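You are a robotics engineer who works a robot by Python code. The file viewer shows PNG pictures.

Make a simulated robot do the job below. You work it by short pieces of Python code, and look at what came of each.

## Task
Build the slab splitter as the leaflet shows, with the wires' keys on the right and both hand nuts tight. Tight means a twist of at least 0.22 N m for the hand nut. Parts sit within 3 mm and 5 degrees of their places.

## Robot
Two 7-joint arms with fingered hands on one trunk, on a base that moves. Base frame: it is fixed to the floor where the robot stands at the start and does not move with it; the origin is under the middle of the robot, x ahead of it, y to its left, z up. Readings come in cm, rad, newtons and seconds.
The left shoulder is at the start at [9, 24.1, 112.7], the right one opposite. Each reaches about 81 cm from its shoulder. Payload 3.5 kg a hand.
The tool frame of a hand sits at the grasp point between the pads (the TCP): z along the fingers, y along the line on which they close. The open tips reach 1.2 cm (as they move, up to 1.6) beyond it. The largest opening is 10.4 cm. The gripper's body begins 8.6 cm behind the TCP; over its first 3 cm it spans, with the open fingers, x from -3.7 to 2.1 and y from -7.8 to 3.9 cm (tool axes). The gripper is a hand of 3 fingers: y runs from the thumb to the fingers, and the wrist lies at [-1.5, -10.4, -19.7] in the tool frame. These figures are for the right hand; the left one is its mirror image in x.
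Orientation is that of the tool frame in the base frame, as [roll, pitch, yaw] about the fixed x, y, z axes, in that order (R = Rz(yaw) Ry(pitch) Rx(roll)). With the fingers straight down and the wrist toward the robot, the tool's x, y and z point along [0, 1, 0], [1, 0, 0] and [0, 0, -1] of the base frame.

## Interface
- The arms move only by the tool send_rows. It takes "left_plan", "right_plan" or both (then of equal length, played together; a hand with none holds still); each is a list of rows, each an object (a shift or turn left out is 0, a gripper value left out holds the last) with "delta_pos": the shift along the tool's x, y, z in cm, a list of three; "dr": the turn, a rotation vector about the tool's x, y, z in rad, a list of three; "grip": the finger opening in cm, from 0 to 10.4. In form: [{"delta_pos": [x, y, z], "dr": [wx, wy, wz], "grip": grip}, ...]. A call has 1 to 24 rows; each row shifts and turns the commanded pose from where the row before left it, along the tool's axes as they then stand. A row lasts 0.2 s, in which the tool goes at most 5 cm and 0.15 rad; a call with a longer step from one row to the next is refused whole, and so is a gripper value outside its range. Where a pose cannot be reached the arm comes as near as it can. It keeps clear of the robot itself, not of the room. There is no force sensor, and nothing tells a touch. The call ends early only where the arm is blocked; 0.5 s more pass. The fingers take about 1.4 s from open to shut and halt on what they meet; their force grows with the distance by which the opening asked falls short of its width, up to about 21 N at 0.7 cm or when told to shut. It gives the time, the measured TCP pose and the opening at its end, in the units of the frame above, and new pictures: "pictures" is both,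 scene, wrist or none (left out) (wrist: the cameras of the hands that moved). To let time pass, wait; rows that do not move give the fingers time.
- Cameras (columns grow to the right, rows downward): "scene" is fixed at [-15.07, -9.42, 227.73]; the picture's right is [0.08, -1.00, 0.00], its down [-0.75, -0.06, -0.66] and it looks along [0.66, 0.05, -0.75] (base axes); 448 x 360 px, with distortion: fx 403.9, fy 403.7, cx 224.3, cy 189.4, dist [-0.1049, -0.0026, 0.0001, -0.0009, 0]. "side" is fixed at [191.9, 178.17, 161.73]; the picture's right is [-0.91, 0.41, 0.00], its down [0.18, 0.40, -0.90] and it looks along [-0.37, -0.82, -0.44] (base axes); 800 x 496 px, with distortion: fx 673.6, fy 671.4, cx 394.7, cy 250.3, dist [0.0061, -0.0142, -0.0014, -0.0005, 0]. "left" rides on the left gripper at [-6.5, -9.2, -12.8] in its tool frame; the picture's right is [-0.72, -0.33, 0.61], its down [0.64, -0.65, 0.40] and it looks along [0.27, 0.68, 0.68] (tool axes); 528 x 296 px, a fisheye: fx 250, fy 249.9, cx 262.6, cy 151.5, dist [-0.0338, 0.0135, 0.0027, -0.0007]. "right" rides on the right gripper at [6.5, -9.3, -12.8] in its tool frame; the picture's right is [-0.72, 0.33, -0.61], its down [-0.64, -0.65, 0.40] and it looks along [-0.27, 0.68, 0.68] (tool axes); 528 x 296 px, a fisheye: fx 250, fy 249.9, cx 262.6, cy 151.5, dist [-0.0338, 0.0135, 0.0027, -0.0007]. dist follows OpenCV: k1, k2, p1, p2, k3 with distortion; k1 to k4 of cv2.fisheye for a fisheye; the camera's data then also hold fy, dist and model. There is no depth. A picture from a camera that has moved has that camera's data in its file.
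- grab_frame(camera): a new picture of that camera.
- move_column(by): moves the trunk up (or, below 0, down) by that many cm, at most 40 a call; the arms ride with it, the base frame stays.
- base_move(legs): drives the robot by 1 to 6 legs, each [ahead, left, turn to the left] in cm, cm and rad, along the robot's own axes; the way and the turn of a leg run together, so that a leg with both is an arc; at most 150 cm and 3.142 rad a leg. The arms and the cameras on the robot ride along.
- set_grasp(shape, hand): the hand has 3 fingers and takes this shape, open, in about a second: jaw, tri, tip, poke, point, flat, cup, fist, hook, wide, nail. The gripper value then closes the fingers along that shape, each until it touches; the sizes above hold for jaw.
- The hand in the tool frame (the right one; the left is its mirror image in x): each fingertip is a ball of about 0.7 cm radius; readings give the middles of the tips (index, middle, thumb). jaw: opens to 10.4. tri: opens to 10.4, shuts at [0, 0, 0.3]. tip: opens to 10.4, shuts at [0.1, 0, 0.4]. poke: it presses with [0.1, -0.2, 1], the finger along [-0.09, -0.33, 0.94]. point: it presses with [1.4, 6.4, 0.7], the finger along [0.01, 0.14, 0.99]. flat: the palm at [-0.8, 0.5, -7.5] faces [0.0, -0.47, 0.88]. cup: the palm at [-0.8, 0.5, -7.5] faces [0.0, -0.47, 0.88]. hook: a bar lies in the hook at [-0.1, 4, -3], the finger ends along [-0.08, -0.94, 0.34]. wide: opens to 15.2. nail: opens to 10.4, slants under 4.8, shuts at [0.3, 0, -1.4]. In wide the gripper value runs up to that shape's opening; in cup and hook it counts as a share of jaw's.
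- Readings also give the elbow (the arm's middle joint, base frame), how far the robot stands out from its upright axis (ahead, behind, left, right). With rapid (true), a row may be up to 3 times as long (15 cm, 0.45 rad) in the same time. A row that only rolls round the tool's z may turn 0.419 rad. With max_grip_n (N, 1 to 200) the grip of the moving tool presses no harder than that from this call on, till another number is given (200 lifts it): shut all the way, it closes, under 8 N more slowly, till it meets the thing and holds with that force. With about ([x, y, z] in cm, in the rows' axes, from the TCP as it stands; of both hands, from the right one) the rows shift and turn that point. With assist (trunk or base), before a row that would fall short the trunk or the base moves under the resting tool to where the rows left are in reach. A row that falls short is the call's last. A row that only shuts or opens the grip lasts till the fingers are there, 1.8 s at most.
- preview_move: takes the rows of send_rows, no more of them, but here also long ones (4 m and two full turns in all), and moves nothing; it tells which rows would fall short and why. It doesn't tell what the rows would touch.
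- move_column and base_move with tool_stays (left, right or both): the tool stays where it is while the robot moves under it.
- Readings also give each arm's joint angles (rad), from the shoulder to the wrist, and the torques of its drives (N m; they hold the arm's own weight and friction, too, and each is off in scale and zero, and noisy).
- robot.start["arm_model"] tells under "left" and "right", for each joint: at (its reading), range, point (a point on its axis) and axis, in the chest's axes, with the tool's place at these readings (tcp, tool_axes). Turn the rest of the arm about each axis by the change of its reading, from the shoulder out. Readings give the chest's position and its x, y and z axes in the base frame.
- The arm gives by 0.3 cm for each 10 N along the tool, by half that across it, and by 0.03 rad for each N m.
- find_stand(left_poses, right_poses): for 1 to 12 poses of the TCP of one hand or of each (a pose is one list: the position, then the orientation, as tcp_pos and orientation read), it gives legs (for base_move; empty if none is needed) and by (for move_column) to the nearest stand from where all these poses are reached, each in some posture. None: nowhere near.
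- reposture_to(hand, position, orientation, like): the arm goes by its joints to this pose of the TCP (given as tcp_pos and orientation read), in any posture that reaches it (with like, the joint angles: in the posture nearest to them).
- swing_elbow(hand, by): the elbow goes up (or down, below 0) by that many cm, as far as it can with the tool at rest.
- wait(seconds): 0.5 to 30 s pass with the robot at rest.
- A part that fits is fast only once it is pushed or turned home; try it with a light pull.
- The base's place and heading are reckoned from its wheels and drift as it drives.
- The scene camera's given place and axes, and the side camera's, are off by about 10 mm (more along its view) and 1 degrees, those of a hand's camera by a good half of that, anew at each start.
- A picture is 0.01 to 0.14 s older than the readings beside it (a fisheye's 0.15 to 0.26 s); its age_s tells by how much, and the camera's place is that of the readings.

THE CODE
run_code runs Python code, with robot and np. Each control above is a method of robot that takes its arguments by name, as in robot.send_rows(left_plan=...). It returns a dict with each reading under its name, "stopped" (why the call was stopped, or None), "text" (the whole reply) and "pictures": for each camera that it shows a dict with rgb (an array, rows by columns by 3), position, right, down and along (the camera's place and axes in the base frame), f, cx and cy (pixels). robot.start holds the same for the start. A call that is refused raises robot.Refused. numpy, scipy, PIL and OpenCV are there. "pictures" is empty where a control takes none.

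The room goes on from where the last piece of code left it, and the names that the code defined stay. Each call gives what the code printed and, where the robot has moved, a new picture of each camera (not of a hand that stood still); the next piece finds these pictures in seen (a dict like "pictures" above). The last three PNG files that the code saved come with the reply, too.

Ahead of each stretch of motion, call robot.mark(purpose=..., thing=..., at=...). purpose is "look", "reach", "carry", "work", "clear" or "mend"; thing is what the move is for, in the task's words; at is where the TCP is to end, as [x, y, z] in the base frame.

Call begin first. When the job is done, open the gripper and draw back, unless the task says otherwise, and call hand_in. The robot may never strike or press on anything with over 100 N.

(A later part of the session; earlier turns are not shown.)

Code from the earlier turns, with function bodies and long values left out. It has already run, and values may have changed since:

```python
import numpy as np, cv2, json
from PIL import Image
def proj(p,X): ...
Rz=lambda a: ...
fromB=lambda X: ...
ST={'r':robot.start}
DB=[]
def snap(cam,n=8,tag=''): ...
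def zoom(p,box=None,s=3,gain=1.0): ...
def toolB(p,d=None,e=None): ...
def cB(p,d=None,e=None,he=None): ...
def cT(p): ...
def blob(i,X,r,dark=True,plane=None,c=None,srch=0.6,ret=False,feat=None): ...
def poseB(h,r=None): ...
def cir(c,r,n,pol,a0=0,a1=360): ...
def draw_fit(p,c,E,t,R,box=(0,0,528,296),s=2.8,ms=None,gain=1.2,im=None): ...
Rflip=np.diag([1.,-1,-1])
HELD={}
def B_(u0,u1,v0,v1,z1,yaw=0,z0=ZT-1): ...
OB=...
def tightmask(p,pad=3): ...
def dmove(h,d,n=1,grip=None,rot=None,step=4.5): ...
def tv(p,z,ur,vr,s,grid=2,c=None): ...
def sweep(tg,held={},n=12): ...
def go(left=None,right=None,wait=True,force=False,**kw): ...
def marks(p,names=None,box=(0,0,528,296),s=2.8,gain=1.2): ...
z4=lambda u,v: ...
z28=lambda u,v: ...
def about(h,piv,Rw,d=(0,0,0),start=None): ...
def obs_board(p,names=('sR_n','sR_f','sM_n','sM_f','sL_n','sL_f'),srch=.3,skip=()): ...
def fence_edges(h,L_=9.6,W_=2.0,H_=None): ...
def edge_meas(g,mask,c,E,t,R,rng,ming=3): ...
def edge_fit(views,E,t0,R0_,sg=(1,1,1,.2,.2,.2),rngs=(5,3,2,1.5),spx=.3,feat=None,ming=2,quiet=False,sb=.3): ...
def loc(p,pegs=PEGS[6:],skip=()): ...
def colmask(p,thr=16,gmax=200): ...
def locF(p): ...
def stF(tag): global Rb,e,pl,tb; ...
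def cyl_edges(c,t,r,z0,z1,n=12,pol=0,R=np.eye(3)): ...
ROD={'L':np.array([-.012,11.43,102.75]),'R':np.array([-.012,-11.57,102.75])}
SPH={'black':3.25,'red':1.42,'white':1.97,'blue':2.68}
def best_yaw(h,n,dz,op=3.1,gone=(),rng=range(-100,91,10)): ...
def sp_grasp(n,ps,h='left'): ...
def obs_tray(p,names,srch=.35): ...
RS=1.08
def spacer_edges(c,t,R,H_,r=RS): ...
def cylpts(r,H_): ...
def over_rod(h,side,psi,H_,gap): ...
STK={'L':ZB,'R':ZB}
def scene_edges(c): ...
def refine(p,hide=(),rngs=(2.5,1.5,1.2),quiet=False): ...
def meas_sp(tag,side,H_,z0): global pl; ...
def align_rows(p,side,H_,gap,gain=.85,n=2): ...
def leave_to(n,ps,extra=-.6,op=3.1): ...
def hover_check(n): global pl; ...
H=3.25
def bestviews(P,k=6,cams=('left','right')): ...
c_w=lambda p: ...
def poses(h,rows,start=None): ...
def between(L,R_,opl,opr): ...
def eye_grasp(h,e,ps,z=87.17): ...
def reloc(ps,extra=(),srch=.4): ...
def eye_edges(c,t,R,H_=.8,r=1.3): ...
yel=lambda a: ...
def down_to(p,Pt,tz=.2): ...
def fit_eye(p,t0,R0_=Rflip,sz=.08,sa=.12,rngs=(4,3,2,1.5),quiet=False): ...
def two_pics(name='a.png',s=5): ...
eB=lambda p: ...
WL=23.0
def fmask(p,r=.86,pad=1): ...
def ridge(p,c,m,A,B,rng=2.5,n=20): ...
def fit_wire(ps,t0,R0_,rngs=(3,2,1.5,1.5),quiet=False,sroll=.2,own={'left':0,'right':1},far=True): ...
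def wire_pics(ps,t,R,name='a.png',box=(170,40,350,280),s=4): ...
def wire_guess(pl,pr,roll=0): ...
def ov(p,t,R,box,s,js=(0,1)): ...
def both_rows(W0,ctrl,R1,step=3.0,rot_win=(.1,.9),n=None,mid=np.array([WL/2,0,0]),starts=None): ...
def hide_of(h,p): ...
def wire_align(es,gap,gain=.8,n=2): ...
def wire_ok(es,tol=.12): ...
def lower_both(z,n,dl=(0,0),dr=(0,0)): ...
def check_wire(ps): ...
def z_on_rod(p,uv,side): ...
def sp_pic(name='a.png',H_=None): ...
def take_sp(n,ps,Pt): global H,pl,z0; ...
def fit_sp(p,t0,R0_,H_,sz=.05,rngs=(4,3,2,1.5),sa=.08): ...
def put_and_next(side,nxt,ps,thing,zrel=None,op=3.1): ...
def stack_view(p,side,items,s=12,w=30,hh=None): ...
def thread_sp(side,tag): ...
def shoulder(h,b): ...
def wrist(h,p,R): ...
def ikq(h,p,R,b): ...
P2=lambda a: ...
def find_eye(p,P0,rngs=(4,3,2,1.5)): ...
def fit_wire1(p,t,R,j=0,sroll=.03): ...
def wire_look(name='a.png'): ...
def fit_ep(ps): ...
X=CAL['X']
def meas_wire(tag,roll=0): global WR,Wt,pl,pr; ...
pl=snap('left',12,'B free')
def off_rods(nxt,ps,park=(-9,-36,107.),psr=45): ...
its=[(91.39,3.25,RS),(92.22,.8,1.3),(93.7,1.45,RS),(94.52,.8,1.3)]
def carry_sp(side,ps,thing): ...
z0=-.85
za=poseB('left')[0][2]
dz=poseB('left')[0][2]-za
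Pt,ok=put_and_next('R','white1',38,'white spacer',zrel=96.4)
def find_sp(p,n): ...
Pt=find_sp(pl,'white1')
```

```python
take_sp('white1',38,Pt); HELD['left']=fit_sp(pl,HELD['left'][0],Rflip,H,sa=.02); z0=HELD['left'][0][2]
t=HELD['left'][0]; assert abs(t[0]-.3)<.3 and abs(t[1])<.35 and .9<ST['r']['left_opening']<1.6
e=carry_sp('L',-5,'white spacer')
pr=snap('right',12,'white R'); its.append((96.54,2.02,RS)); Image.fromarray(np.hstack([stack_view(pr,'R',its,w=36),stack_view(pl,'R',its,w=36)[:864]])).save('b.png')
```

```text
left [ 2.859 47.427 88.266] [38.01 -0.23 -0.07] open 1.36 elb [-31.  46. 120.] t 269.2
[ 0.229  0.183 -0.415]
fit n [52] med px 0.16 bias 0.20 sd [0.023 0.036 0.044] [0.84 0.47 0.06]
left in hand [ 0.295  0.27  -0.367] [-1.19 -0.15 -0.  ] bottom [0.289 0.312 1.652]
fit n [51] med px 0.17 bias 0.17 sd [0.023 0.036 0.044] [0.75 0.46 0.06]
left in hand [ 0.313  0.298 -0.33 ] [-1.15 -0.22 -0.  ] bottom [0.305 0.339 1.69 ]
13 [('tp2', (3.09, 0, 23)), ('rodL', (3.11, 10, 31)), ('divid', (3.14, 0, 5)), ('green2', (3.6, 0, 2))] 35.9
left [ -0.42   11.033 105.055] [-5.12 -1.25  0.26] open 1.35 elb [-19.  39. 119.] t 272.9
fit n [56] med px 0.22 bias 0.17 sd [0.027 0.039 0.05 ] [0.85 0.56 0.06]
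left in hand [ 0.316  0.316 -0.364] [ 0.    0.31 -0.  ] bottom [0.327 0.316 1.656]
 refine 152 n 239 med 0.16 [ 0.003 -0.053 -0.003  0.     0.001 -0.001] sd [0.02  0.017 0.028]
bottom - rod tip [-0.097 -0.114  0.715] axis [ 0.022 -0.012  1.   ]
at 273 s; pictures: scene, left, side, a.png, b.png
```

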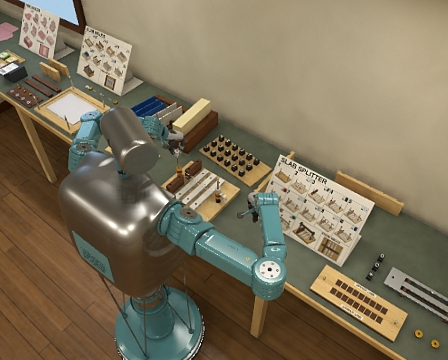

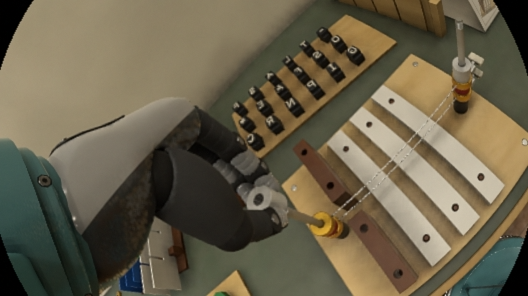

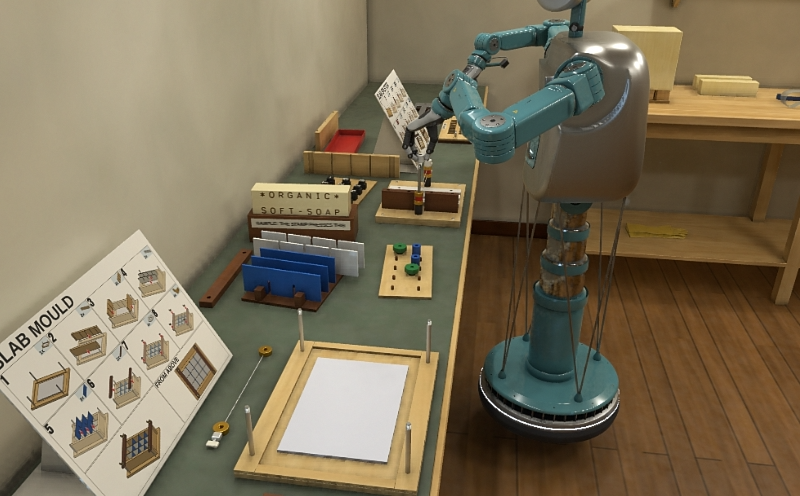

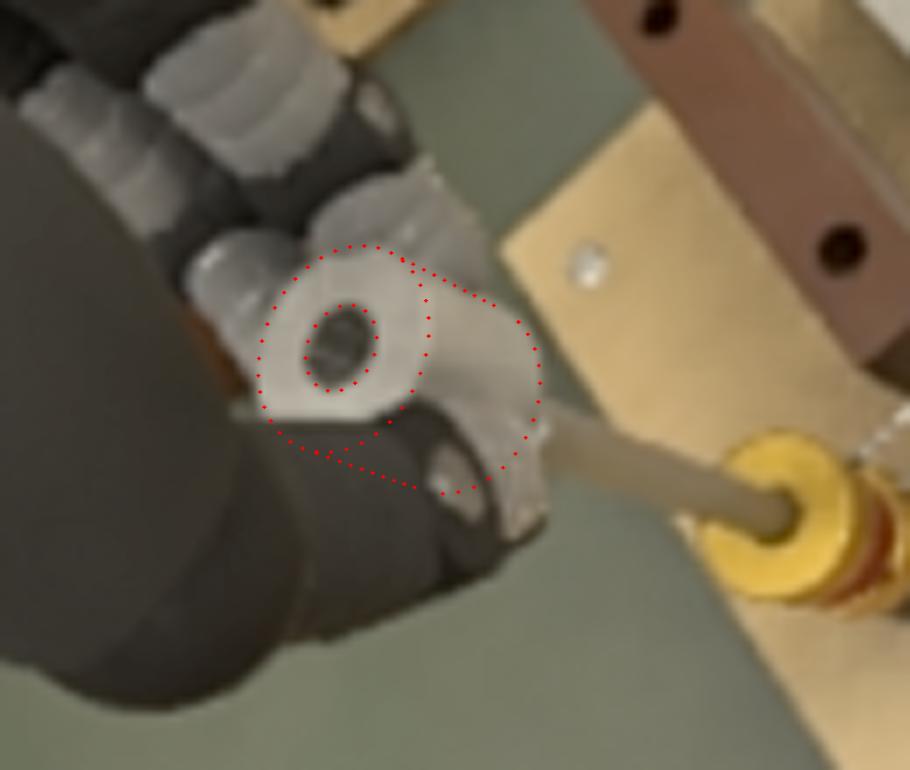

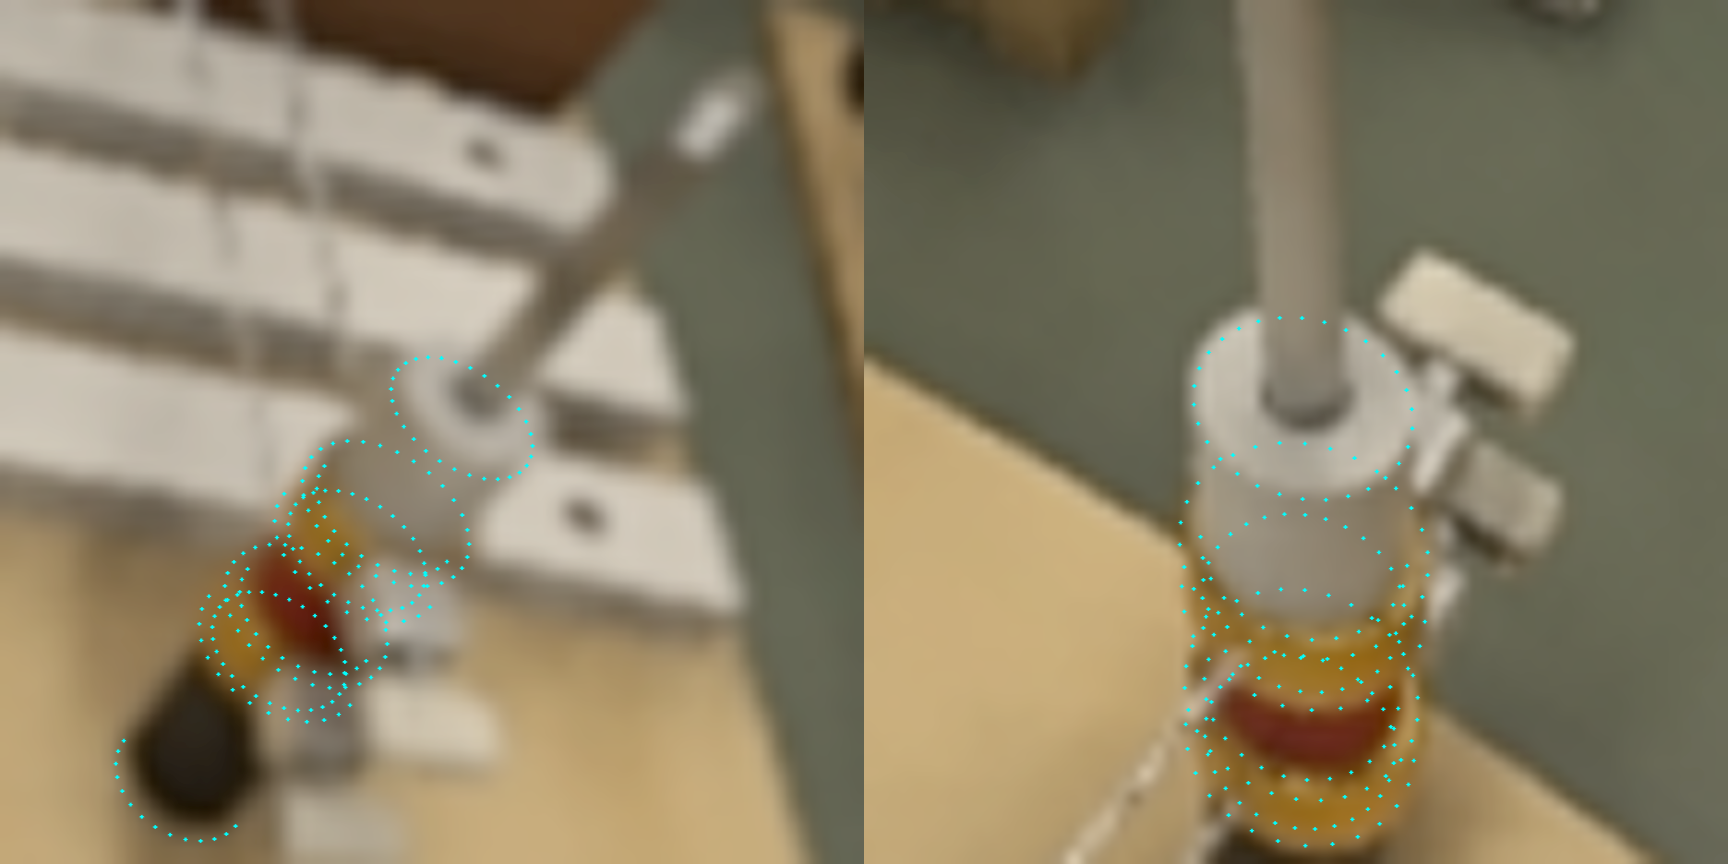

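```python
z0=-.41
def thread_sp(side,tag):
    e,o=meas_sp(tag+' over',side,H,z0)
    go(align_rows(pl,side,H,.2,gain=.75)); e,o=meas_sp(tag+' near',side,H,z0)
    if np.linalg.norm(e[:2])>=.11:
        go(align_rows(pl,side,H,.1,gain=.55)); e,o=meas_sp(tag+' near2',side,H,z0)
    if np.linalg.norm(e[:2])<.13:
        za=poseB('left')[0][2]; d=e[2]+.65; go(dmove('left',[-.3*e[0],-.3*e[1],-d],n=3)); print('asked',d,'went',za-poseB('left')[0][2]); e,o=meas_sp(tag+' in',side,H,z0)
    sp_pic(); return e
e=thread_sp('L','white1')
```

```text
fit n [56] med px 0.23 bias 0.18 sd [0.026 0.039 0.05 ] [0.85 0.55 0.06]
left in hand [ 0.286  0.271 -0.424] [ 0.18  0.44 -0.  ] bottom [0.302 0.265 1.596]
 refine 154 n 238 med 0.16 [ 0.006 -0.052 -0.003  0.     0.001 -0.001] sd [0.02  0.017 0.028]
bottom - rod tip [-0.145 -0.134  0.776] axis [ 0.025 -0.014  1.   ]
left [ -0.301  11.219 104.457] [-5.12  0.19 -0.16] open 1.35 elb [-20.  40. 119.] t 274.1
fit n [56] med px 0.19 bias 0.18 sd [0.026 0.038 0.049] [0.86 0.55 0.06]
left in hand [ 0.279  0.266 -0.433] [ 0.38  0.68 -0.01] bottom [0.303 0.252 1.587]
 refine 155 n 239 med 0.19 [-0.062 -0.082  0.067 -0.001  0.001 -0.002] sd [0.019 0.016 0.028]
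bottom - rod tip [-0.043 -0.035  0.206] axis [ 0.003 -0.009  1.   ]
left [ -0.261  11.139 104.16 ] [-5.11  0.65 -0.08] open 1.39 elb [-20.  39. 119.] t 275.5
asked 0.8560296307989518 went 0.29768735551425607
fit n [51] med px 0.22 bias 0.15 sd [0.028 0.041 0.052] [0.97 0.61 0.06]
left in hand [ 0.255  0.253 -0.461] [ 0.42  3.03 -0.  ] bottom [0.362 0.239 1.557]
 refine 156 n 237 med 0.18 [ 0.035 -0.067  0.089 -0.001  0.    -0.001] sd [0.019 0.016 0.028]
bottom - rod tip [ 0.056 -0.047 -0.11 ] axis [-0.008 -0.05   0.999]
at 276 s; pictures: scene, left, side, a.png
```

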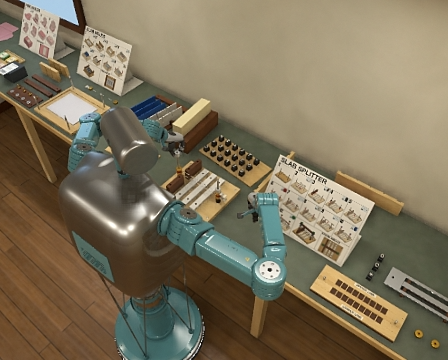

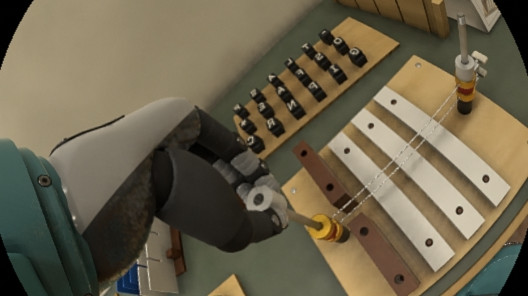

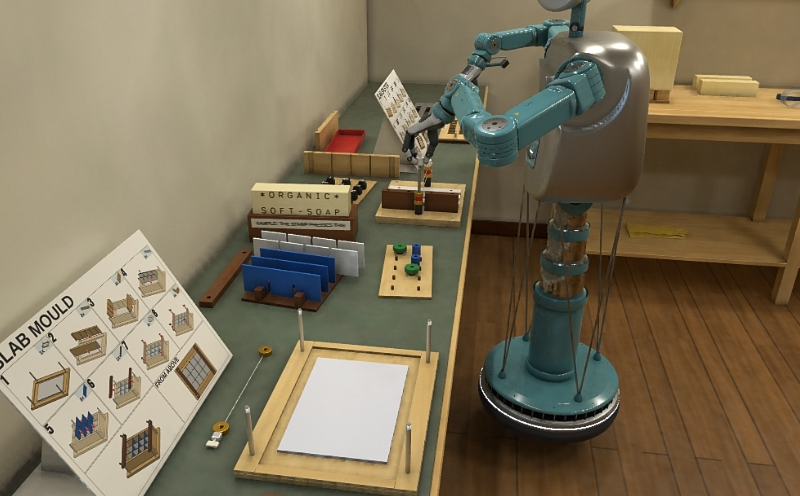

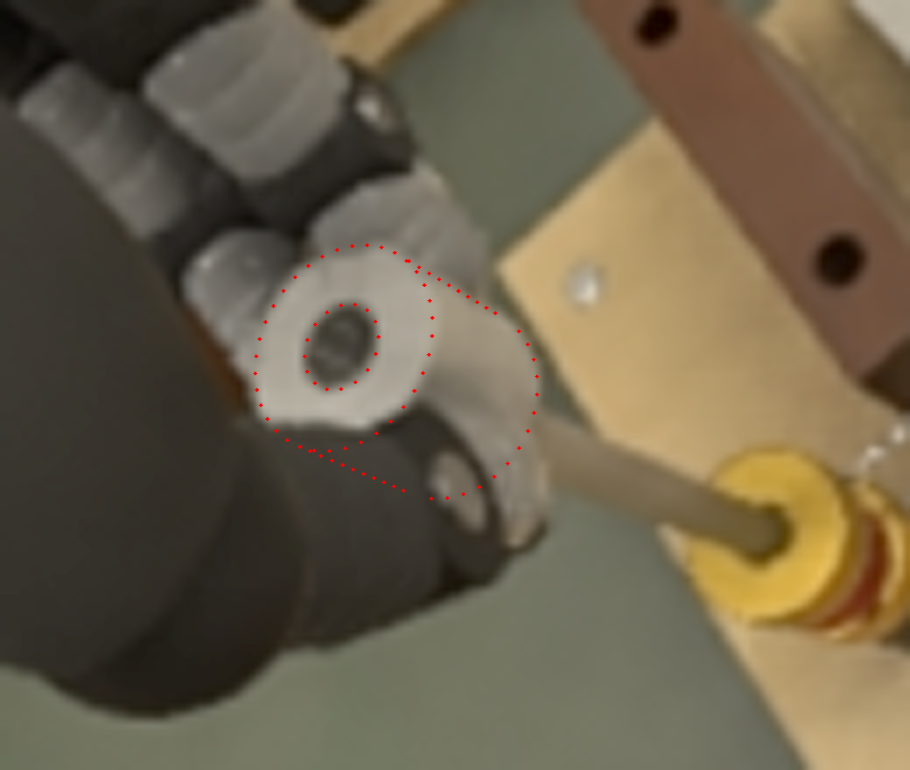

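```python
pr=snap('right',24,'white1 look'); ps_=snap('side',24,'side')
P_,R_=toolB(pl); t,R=HELD['left']; tB=P_+R_@t; RBo=R_@R
ims=[]
for p,w in((pr,16),(ps_,16)):
    c=cB(p); u=proj(c,[ROD['L']])[0]; box=(int(u[0]-w),int(max(u[1]-w,0)),int(u[0]+w),int(max(u[1]-w,0)+2*w+6)); s=24; im=zoom(p,box,s,1.3)
    E=[e[0]+[*ROD['L'][:2],0] for e in cyl_edges(c,np.array([*ROD['L'][:2],0]),.4,96,102.5,12)]; E2=[tB+RBo@e[0] for e in spacer_edges(c,tB,RBo,H)]
    for a in proj(c,E+E2): cv2.circle(im,tuple((((a-box[:2]+.5)*s-.5)*16).astype(int).tolist()),36,(255,0,0),-1,cv2.LINE_AA,4)
    ims.append(im)
Image.fromarray(np.hstack(ims)).save('a.png')
for i in(152,154,155,156):
    p=DB[i]; t,R=fit_sp(p,np.array([.3,.25,-.42]),HELD['left'][1],H,sz=.5); P_,R_=toolB(p); print('   ->',P_+R_@(t+R@[0,0,-H])-ROD['L'],p['r']['left_fingertips'])
```

```text
fit n [53] med px 0.23 bias 0.17 sd [0.048 0.071 0.093] [0.96 0.55 0.06]
left in hand [ 0.247  0.206 -0.501] [ 0.1   0.4  -0.01] bottom [0.261 0.202 1.519]
   -> [-0.212 -0.169  0.854] [[-0.63, 1.16, 0.32], [1.12, 1.28, 0.38], [0.0, -1.43, 0.23]]
fit n [53] med px 0.23 bias 0.17 sd [0.047 0.071 0.093] [0.96 0.55 0.06]
left in hand [ 0.247  0.206 -0.502] [ 0.08  0.42 -0.01] bottom [0.262 0.203 1.518]
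   -> [-0.209 -0.168  0.854] [[-0.63, 1.16, 0.32], [1.12, 1.28, 0.38], [0.0, -1.43, 0.23]]
fit n [52] med px 0.17 bias 0.18 sd [0.048 0.071 0.094] [0.98 0.58 0.06]
left in hand [ 0.247  0.211 -0.497] [ 0.15  0.72 -0.01] bottom [0.273 0.206 1.523]
   -> [-0.092 -0.061  0.27 ] [[-0.63, 1.16, 0.32], [1.12, 1.28, 0.38], [0.0, -1.43, 0.23]]
fit n [26] med px 0.27 bias 0.02 sd [0.091 0.147 0.192] [2.09 0.92 0.06]
left in hand [ 0.019 -0.149 -0.824] [ 4.26  0.44 -0.14] bottom [ 0.035 -0.299  1.19 ]
   -> [-0.512 -0.324  0.251] [[-0.6, 0.96, 0.23], [1.08, 1.22, 0.32], [0.0, -1.43, 0.23]]
at 276 s; pictures: a.png
```

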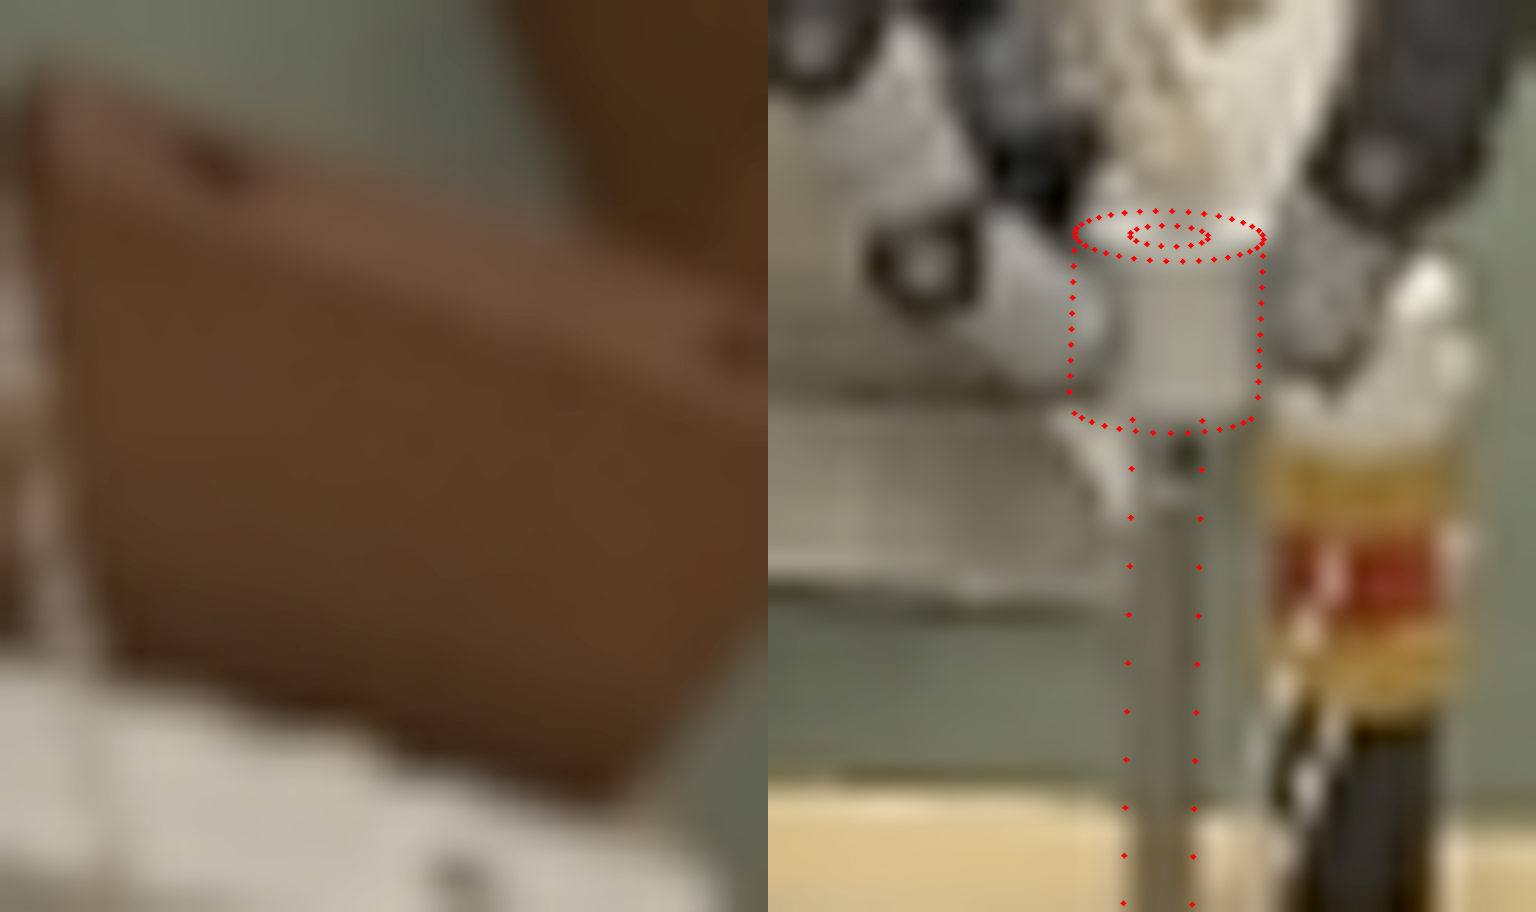

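```python
robot.mark(purpose='mend',thing='white spacer',at=list(fromB(poseB('left')[0]+[0,.14,0])))
za=poseB('left')[0][2]; go(dmove('left',[0.0,.15,.15],n=2)); print('dz',poseB('left')[0][2]-za)
z0=-.5; HELD['left']=(np.array([.25,.21,z0]),HELD['left'][1]); e,o=meas_sp('white1 eased','L',H,z0); sp_pic()
```

```text
left [ -0.312  11.277 103.76 ] [-5.17  0.24 -0.17] open 1.38 elb [-20.  39. 119.] t 277.0
dz -0.3996120044072313
fit n [54] med px 0.12 bias 0.16 sd [0.025 0.038 0.048] [0.87 0.51 0.06]
left in hand [ 0.251  0.193 -0.491] [-0.43  1.    0.01] bottom [0.286 0.209 1.529]
 refine 159 n 238 med 0.17 [ 0.044 -0.012  0.032  0.     0.001  0.   ] sd [0.019 0.015 0.028]
bottom - rod tip [ 0.013  0.108 -0.453] axis [-0.012 -0.013  1.   ]
at 277 s; pictures: scene, left, side, a.png
```

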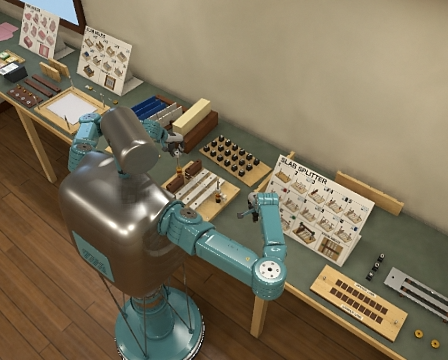

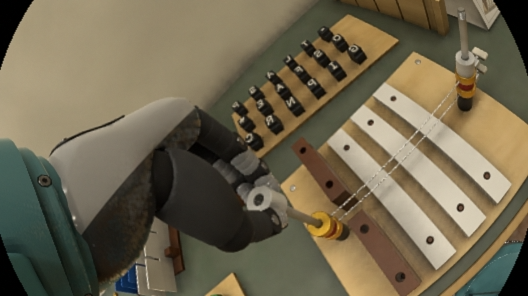

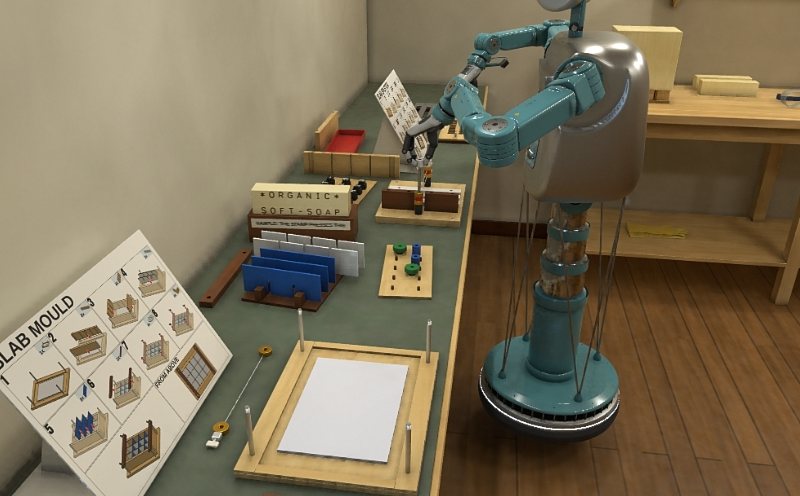

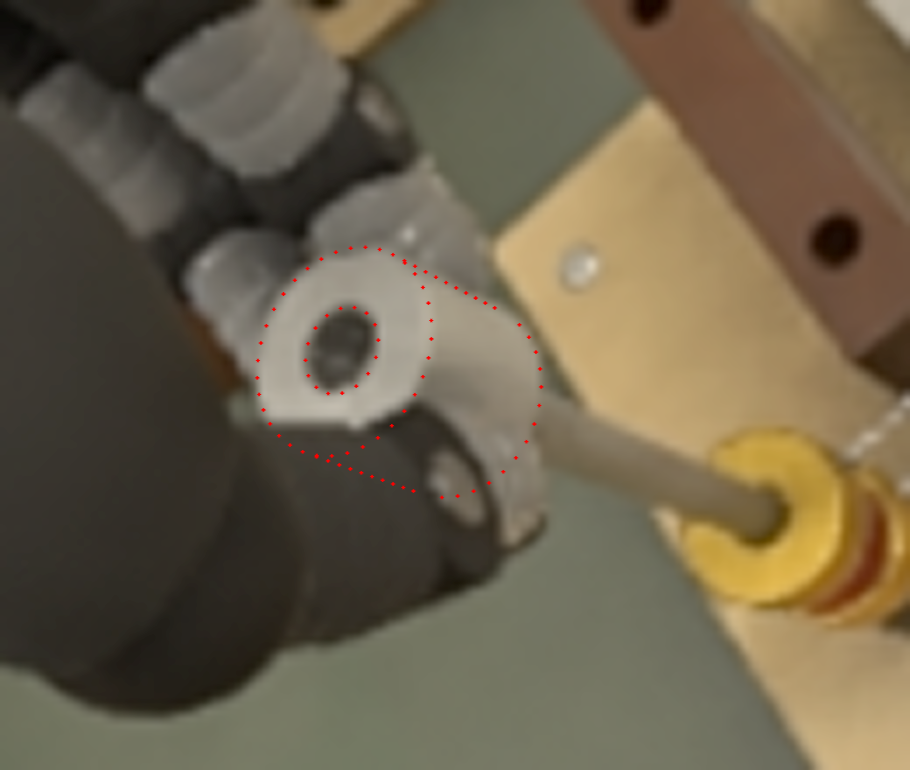

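```python
robot.mark(purpose='carry',thing='white spacer',at=list(fromB(np.array([-.3,11.3,96.5]))))
za=poseB('left')[0][2]; go(dmove('left',[0,-.02,-1.6],n=2)); dz=poseB('left')[0][2]-za; print(dz); assert dz<-1.3
put_and_next('L',None,0,'white spacer',zrel=96.45)
pl=snap('left',12,'white L done'); refine(pl)
def top_z(p,side,zs,r=RS):
    c=cB(p); t,R=edge_fit([(p,c,tightmask(p))],cir([0,0,0],r,36,1),np.array([*ROD[side][:2],zs]),np.eye(3),sg=(.03,.03,.4,.002,.002,.001),rngs=(2.5,1.5)); return t
print(top_z(pl,'L',96.6),top_z(pl,'R',96.6))
Image.fromarray(np.hstack([stack_view(pl,'L',its,w=36),stack_view(pl,'R',its,w=36)[:864]])).save('a.png')
```

```text
left [ -0.265  11.189 103.105] [-5.14  0.92 -0.21] open 1.44 elb [-21.  40. 118.] t 278.1
-0.6555712119943564
Traceback (most recent call last):
  File "code151", line 2, in <module>
    za=poseB('left')[0][2]; go(dmove('left',[0,-.02,-1.6],n=2)); dz=poseB('left')[0][2]-za; print(dz); assert dz<-1.3
                                                                                                              ^^^^^^^
AssertionError
at 278 s; pictures: scene, left, side
```

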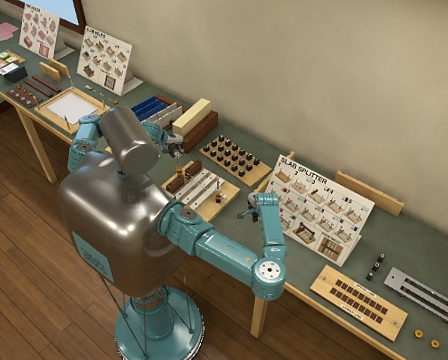

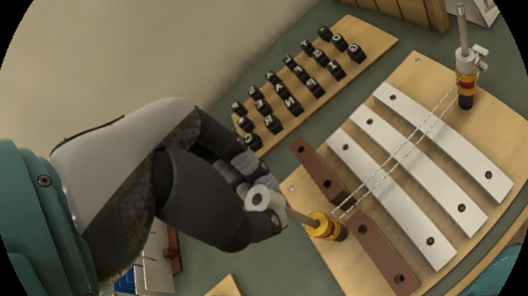

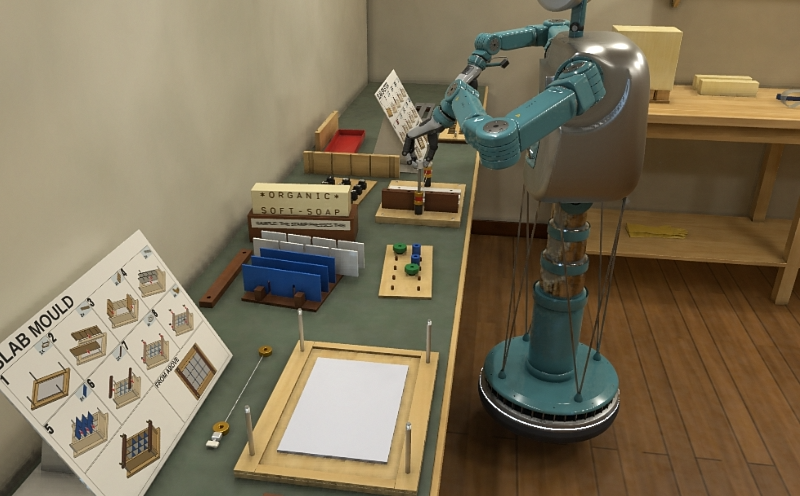

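```python
pl=snap('left',16,'white1 stuck'); ps_=snap('side',24,'side')
for zz in(-.5,-.7,-.9):
    t,R=fit_sp(pl,np.array([.25+.52*(zz+.5)*0,.2,zz]),HELD['left'][1],H,sz=.4,rngs=(5,4,3,2,1.5)); refine(pl,quiet=True); P_,R_=toolB(pl); print('   ->',P_+R_@(t+R@[0,0,-H])-ROD['L'],R_@R[:,2],np.abs(edge_fit.r).mean())
print(pl['r']['left_fingertips'])
c=cB(ps_); u=proj(c,[ROD['L']])[0]; box=(int(u[0]-16),int(u[1]-16),int(u[0]+16),int(u[1]+22)); a=zoom(ps_,box,20,1.3)
b=draw_fit(pl,cT(pl),spacer_edges(cT(pl),t,R,H),t,R,box=(225,160,325,255),s=8,gain=1.3)
u=proj(cB(DB[114]),[ROD['L']])[0]; d=zoom(DB[114],(int(u[0]-14),int(u[1]-16),int(u[0]+24),int(u[1]+22)),20,1.3)
Image.fromarray(np.hstack([a,b,d[:,:500]])).save('a.png')
```

```text
fit n [18] med px 0.18 bias 0.23 sd [0.106 0.162 0.18 ] [2.92 1.89 0.06]
left in hand [ 0.326  0.283 -0.173] [0.37 0.5  0.  ] bottom [0.344 0.27  1.847]
   -> [ 0.104  0.083 -1.414] [-0.01  -0.005  1.   ] 0.20023290649682968
fit n [31] med px 0.26 bias 0.23 sd [0.06  0.093 0.118] [1.95 0.85 0.06]
left in hand [ 0.109 -0.027 -0.947] [ 4.26 -1.25 -0.05] bottom [ 0.065 -0.177  1.067]
   -> [-0.378 -0.15  -0.639] [0.061 0.02  0.998] 0.20023290649682968
fit n [52] med px 0.08 bias 0.24 sd [0.048 0.072 0.095] [0.88 0.53 0.06]
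left in hand [ 0.184  0.091 -0.817] [-0.34  2.05  0.01] bottom [0.256 0.103 1.201]
   -> [-0.079  0.014 -0.77 ] [-0.025 -0.03   0.999] 0.20023290649682968
[[-0.58, 0.94, 0.27], [1.17, 1.27, 0.33], [0.0, -1.43, 0.23]]
at 278 s; pictures: a.png
```

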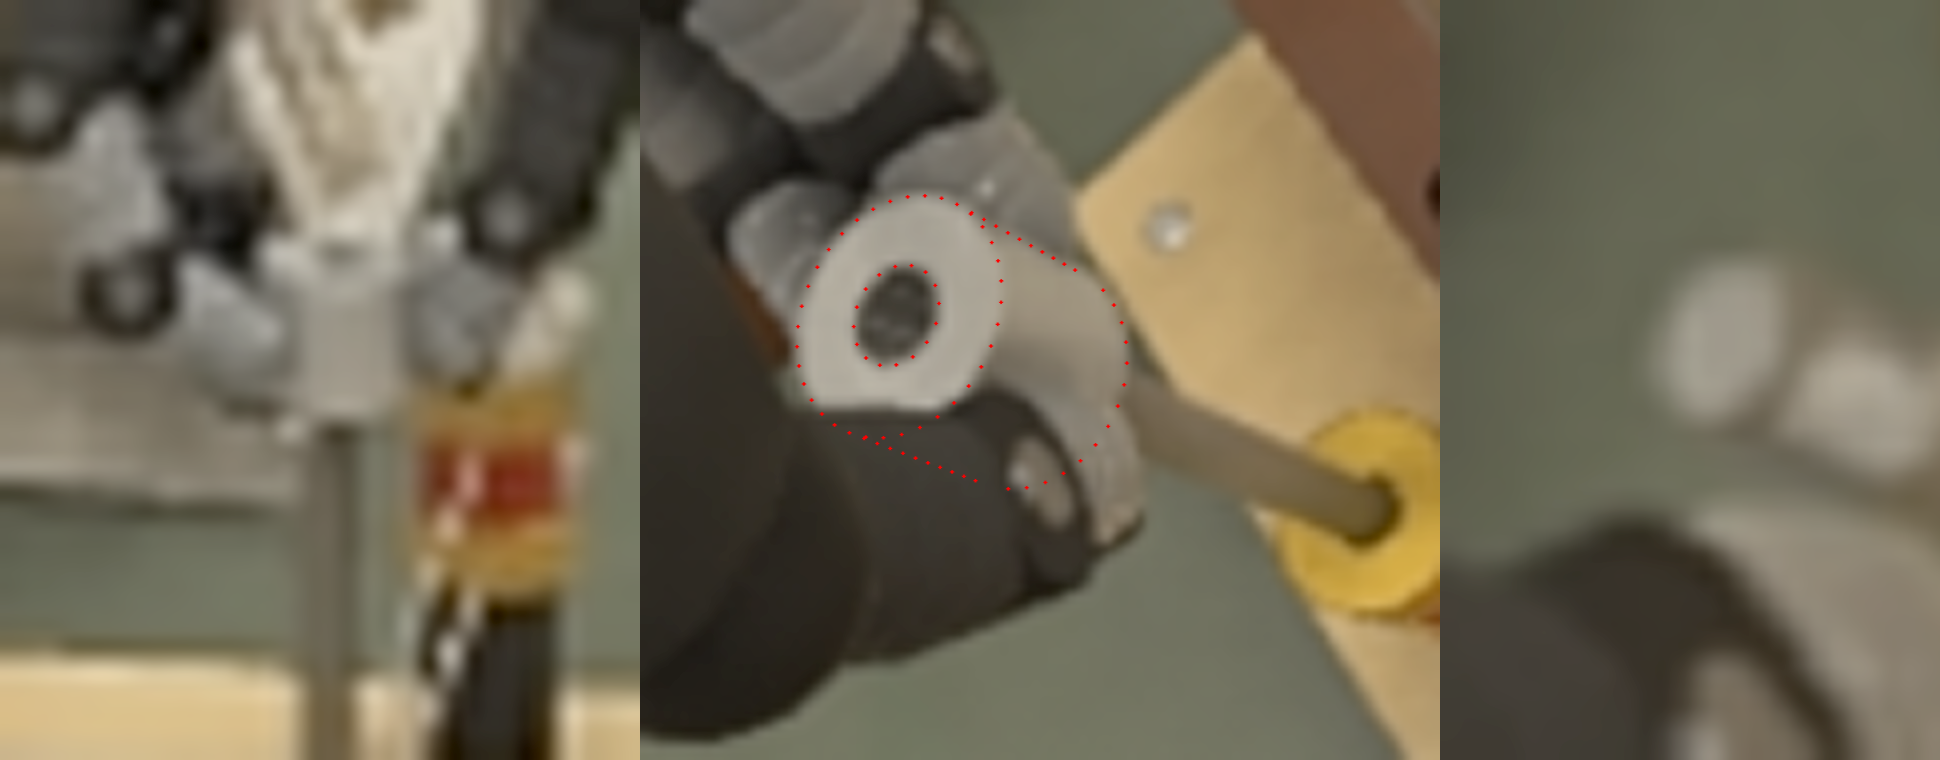

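```python
robot.mark(purpose='mend',thing='white spacer',at=list(fromB(poseB('left')[0]+[.12,.06,0])))
za=poseB('left')[0][2]; go(dmove('left',[.13,.07,.55],n=2)); print('dz',poseB('left')[0][2]-za)
z0=-.8; HELD['left']=(t,R); e,o=meas_sp('white1 eased2','L',H,z0); sp_pic()
```

```text
left [ -0.218  11.365 102.847] [-5.07  0.18 -0.2 ] open 1.35 elb [-21.  40. 118.] t 280.1
dz -0.257673652615523
fit n [50] med px 0.17 bias 0.27 sd [0.028 0.041 0.053] [0.93 0.52 0.06]
left in hand [ 0.087 -0.047 -0.794] [0.48 0.02 0.01] bottom [ 0.088 -0.064  1.226]
 refine 162 n 230 med 0.16 [ 0.066 -0.012  0.097 -0.     0.    -0.001] sd [0.018 0.015 0.027]
bottom - rod tip [-0.213  0.002 -1.021] axis [0.006 0.003 1.   ]
at 280 s; pictures: scene, side, a.png
```

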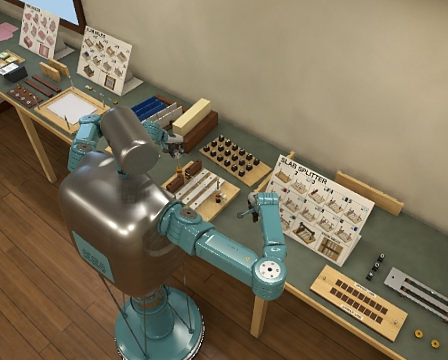

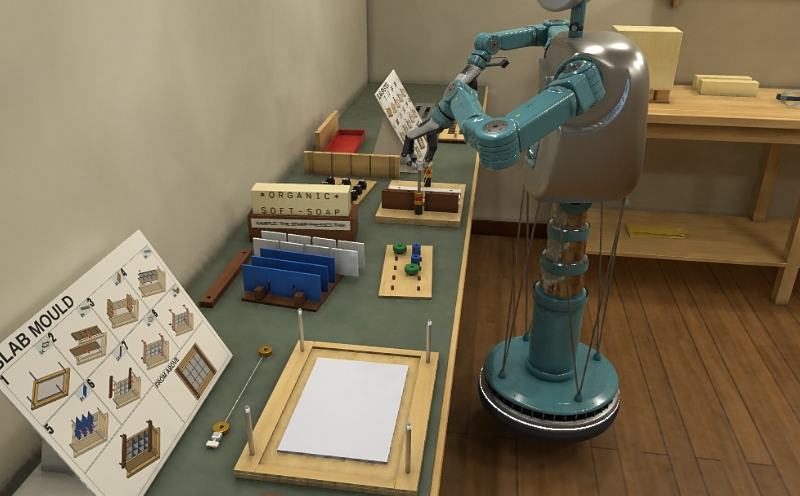

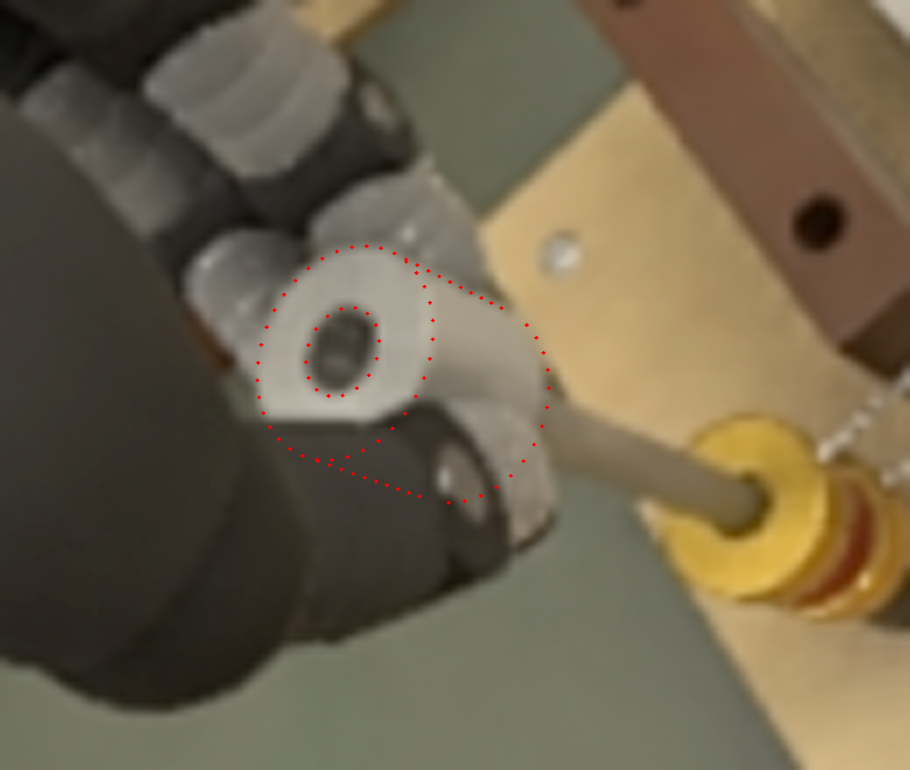

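```python
z0=-.5
robot.mark(purpose='carry',thing='white spacer',at=list(fromB(np.array([-.3,11.3,96.5]))))
za=poseB('left')[0][2]; go(dmove('left',[0,-.03,-1.2],n=2)); dz=poseB('left')[0][2]-za; print(dz); assert dz<-.95
put_and_next('L',None,0,'white spacer',zrel=96.45)
pl=snap('left',12,'white L done'); refine(pl)
def top_z(p,side,zs,r=RS):
    c=cB(p); t,R=edge_fit([(p,c,tightmask(p))],cir([0,0,0],r,36,1),np.array([*ROD[side][:2],zs]),np.eye(3),sg=(.03,.03,.4,.002,.002,.001),rngs=(2.5,1.5)); return t
print(top_z(pl,'L',96.6),top_z(pl,'R',96.6))
Image.fromarray(np.hstack([stack_view(pl,'L',its,w=36),stack_view(pl,'R',its,w=36)[:864]])).save('a.png')
```

```text
left [ -0.112  11.389 101.698] [-5.12  0.25 -0.24] open 1.36 elb [-21.  40. 118.] t 281.6
-1.1484427101204204
left [-0.253 11.366 96.36 ] [-5.17  0.22 -0.2 ] open 1.39 elb [-22.  40. 115.] t 282.7
left [ -0.119  11.34  104.653] [-5.09  0.23 -0.21] open 2.85 elb [-20.  40. 119.] t 285.2
 refine 163 n 233 med 0.18 [-0.022  0.016  0.043  0.     0.001 -0.001] sd [0.02  0.016 0.028]
fit n [31] med px 0.07 bias 0.10 sd [0.026 0.017 0.057] [0.11 0.11 0.06]
fit n [34] med px 0.12 bias 0.15 sd [0.017 0.026 0.034] [0.11 0.11 0.06]
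[-0.034 11.465 96.645] [  0.001 -11.563  96.649]
at 285 s; pictures: scene, left, side, a.png
```

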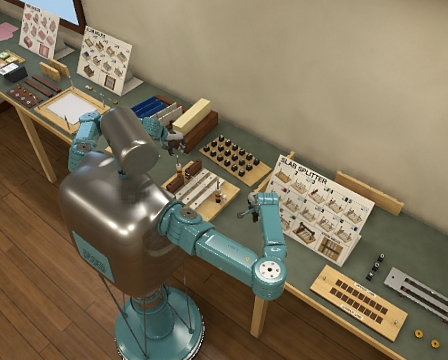

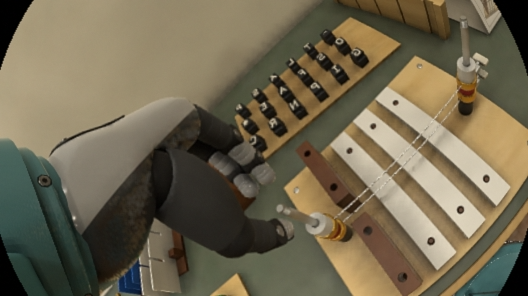

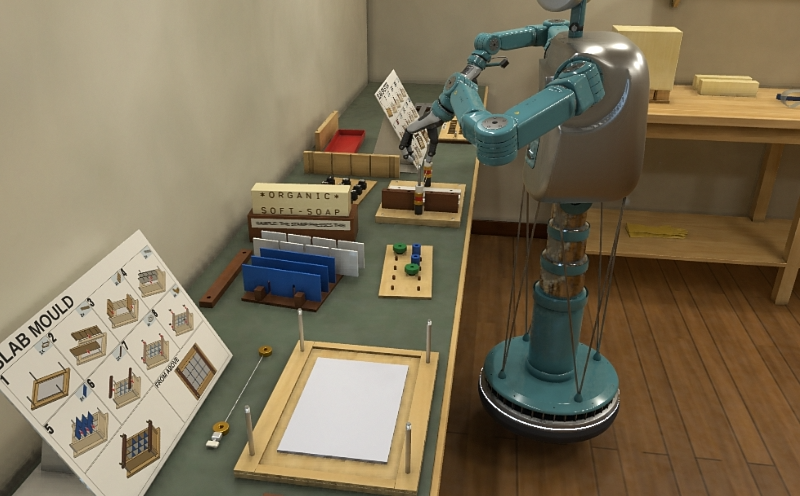

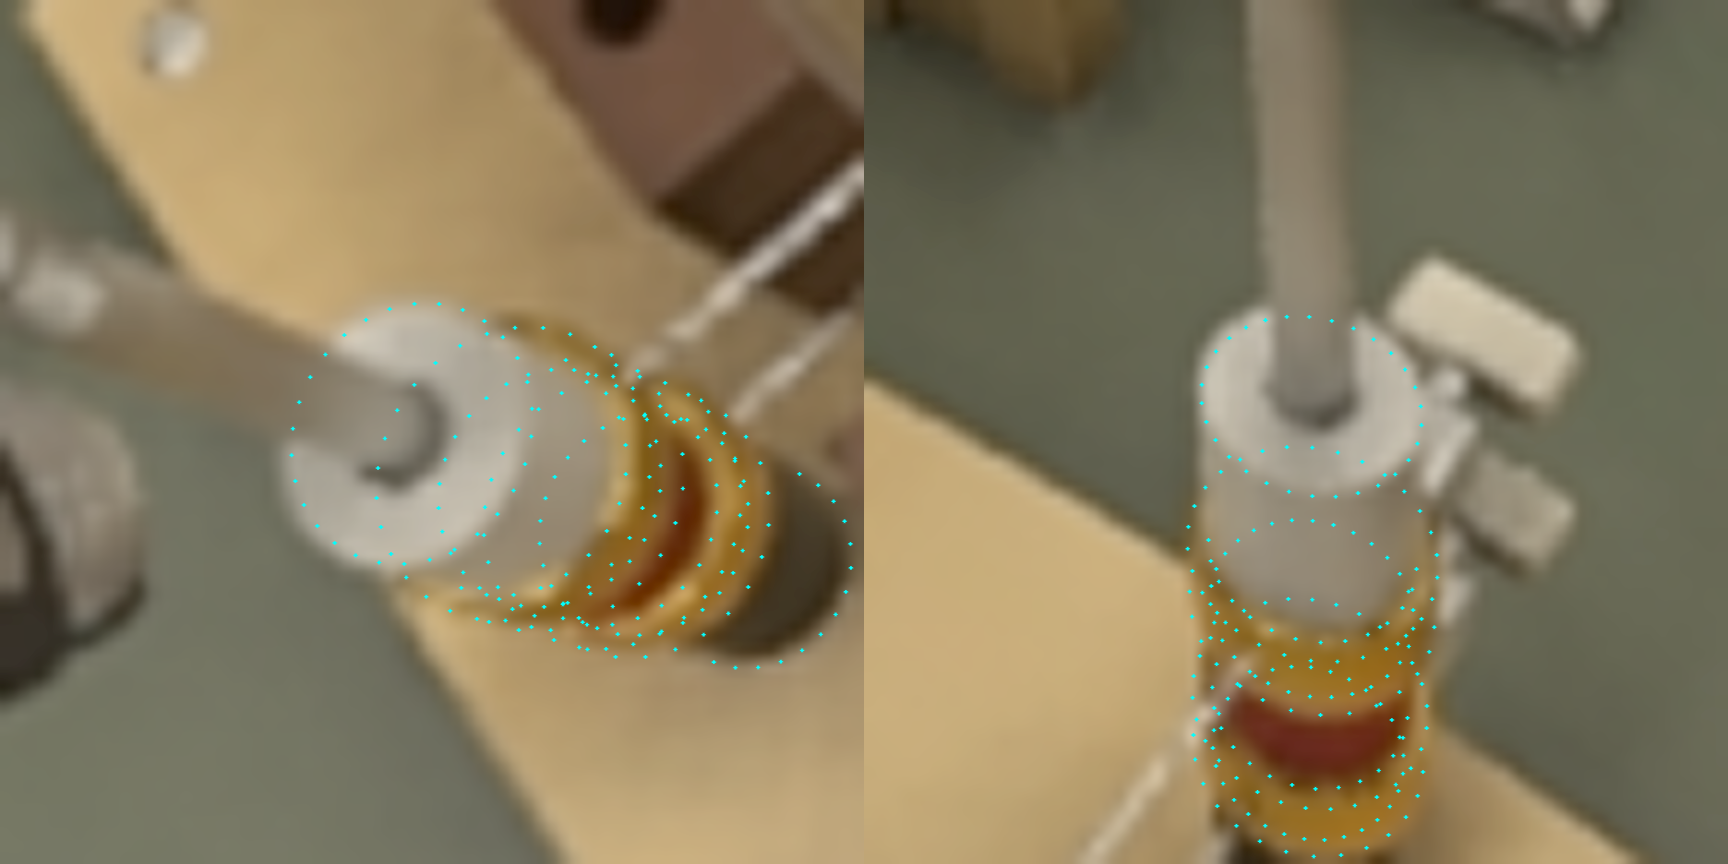

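```python
STK['L']=STK['R']=96.65
def leaf2(P_):
    a=np.array([28,0,86.3]); d=np.array([14.5,0,26.4]); Ln=np.linalg.norm(d); d=d/Ln; s=np.clip((P_-a)@d,0,Ln); Q=a+s[:,None]*d; Q[:,1]=np.clip(P_[:,1],84.4,126.9); return np.linalg.norm(P_-Q,axis=1)-.3
OB['leaflet2']=leaf2; OB['leaf2foot']=B_(28,47,84.4,126.9,86.6); OB['mould']=B_(-12,15.9,79,115,88)
gC,RC=eye_grasp('right',X['eyeC_r'],90)
for b in[(-40,70,20),(-40,74,16),(-40,74,20),(-39,72,18),(-39,76,14),(-39,70,24)]:
    for pn,a in(((-2,72),2),((1,72.5),0)):
        e0=np.array([*pn,86.9]); e1=e0+Rz(np.radians(a))@[WL,0,0]
        print(b,pn,'R pick',ikq('right',gC,RC,b),'R end',ikq('right',*eye_grasp('right',e0,a),b),'L',ikq('left',*eye_grasp('left',e0,a),b),'R key',ikq('right',*eye_grasp('right',e1,a+85),b))
```

```text
(-40, 70, 20) (-2, 72) R pick (0.18, 0.16, 54.8) R end (0.0, 0.19, 30.4) L (0.0, 0.4, 40.9) R key (0.0, 0.89, 50.7)
(-40, 70, 20) (1, 72.5) R pick (0.18, 0.16, 54.8) R end (0.0, 0.25, 32.1) L (0.0, 0.39, 42.6) R key (0.0, 0.64, 53.0)
(-40, 74, 16) (-2, 72) R pick (0.32, 0.16, 55.0) R end (0.0, 0.27, 29.1) L (0.0, 0.33, 42.1) R key (0.0, 0.84, 51.3)
(-40, 74, 16) (1, 72.5) R pick (0.32, 0.16, 55.0) R end (0.0, 0.31, 31.0) L (0.0, 0.33, 43.5) R key (0.0, 0.52, 53.7)
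(-40, 74, 20) (-2, 72) R pick (0.0, 0.57, 53.4) R end (0.0, 0.24, 27.9) L (0.0, 0.28, 43.3) R key (0.0, 0.98, 49.9)
(-40, 74, 20) (1, 72.5) R pick (0.0, 0.57, 53.4) R end (0.0, 0.29, 29.7) L (0.0, 0.27, 44.8) R key (0.0, 0.75, 52.2)
(-39, 72, 18) (-2, 72) R pick (0.0, 0.45, 54.0) R end (0.0, 0.2, 29.3) L (0.0, 0.38, 40.9) R key (0.0, 0.92, 50.1)
(-39, 72, 18) (1, 72.5) R pick (0.0, 0.45, 54.0) R end (0.0, 0.24, 31.1) L (0.0, 0.38, 42.3) R key (0.0, 0.72, 52.4)
(-39, 76, 14) (-2, 72) R pick (0.0, 0.38, 54.3) R end (0.0, 0.28, 28.2) L (0.0, 0.3, 42.3) R key (0.0, 0.89, 50.8)
(-39, 76, 14) (1, 72.5) R pick (0.0, 0.38, 54.3) R end (0.0, 0.33, 30.0) L (0.0, 0.31, 43.5) R key (0.0, 0.6, 53.2)
(-39, 70, 24) (-2, 72) R pick (0.0, 0.72, 52.4) R end (0.0, 0.15, 28.8) L (0.0, 0.35, 41.4) R key (0.0, 1.06, 48.3)
(-39, 70, 24) (1, 72.5) R pick (0.0, 0.72, 52.4) R end (0.0, 0.23, 30.4) L (0.0, 0.33, 43.1) R key (0.0, 0.92, 50.6)
at 285 s; pictures: none, as the robot has not moved
```

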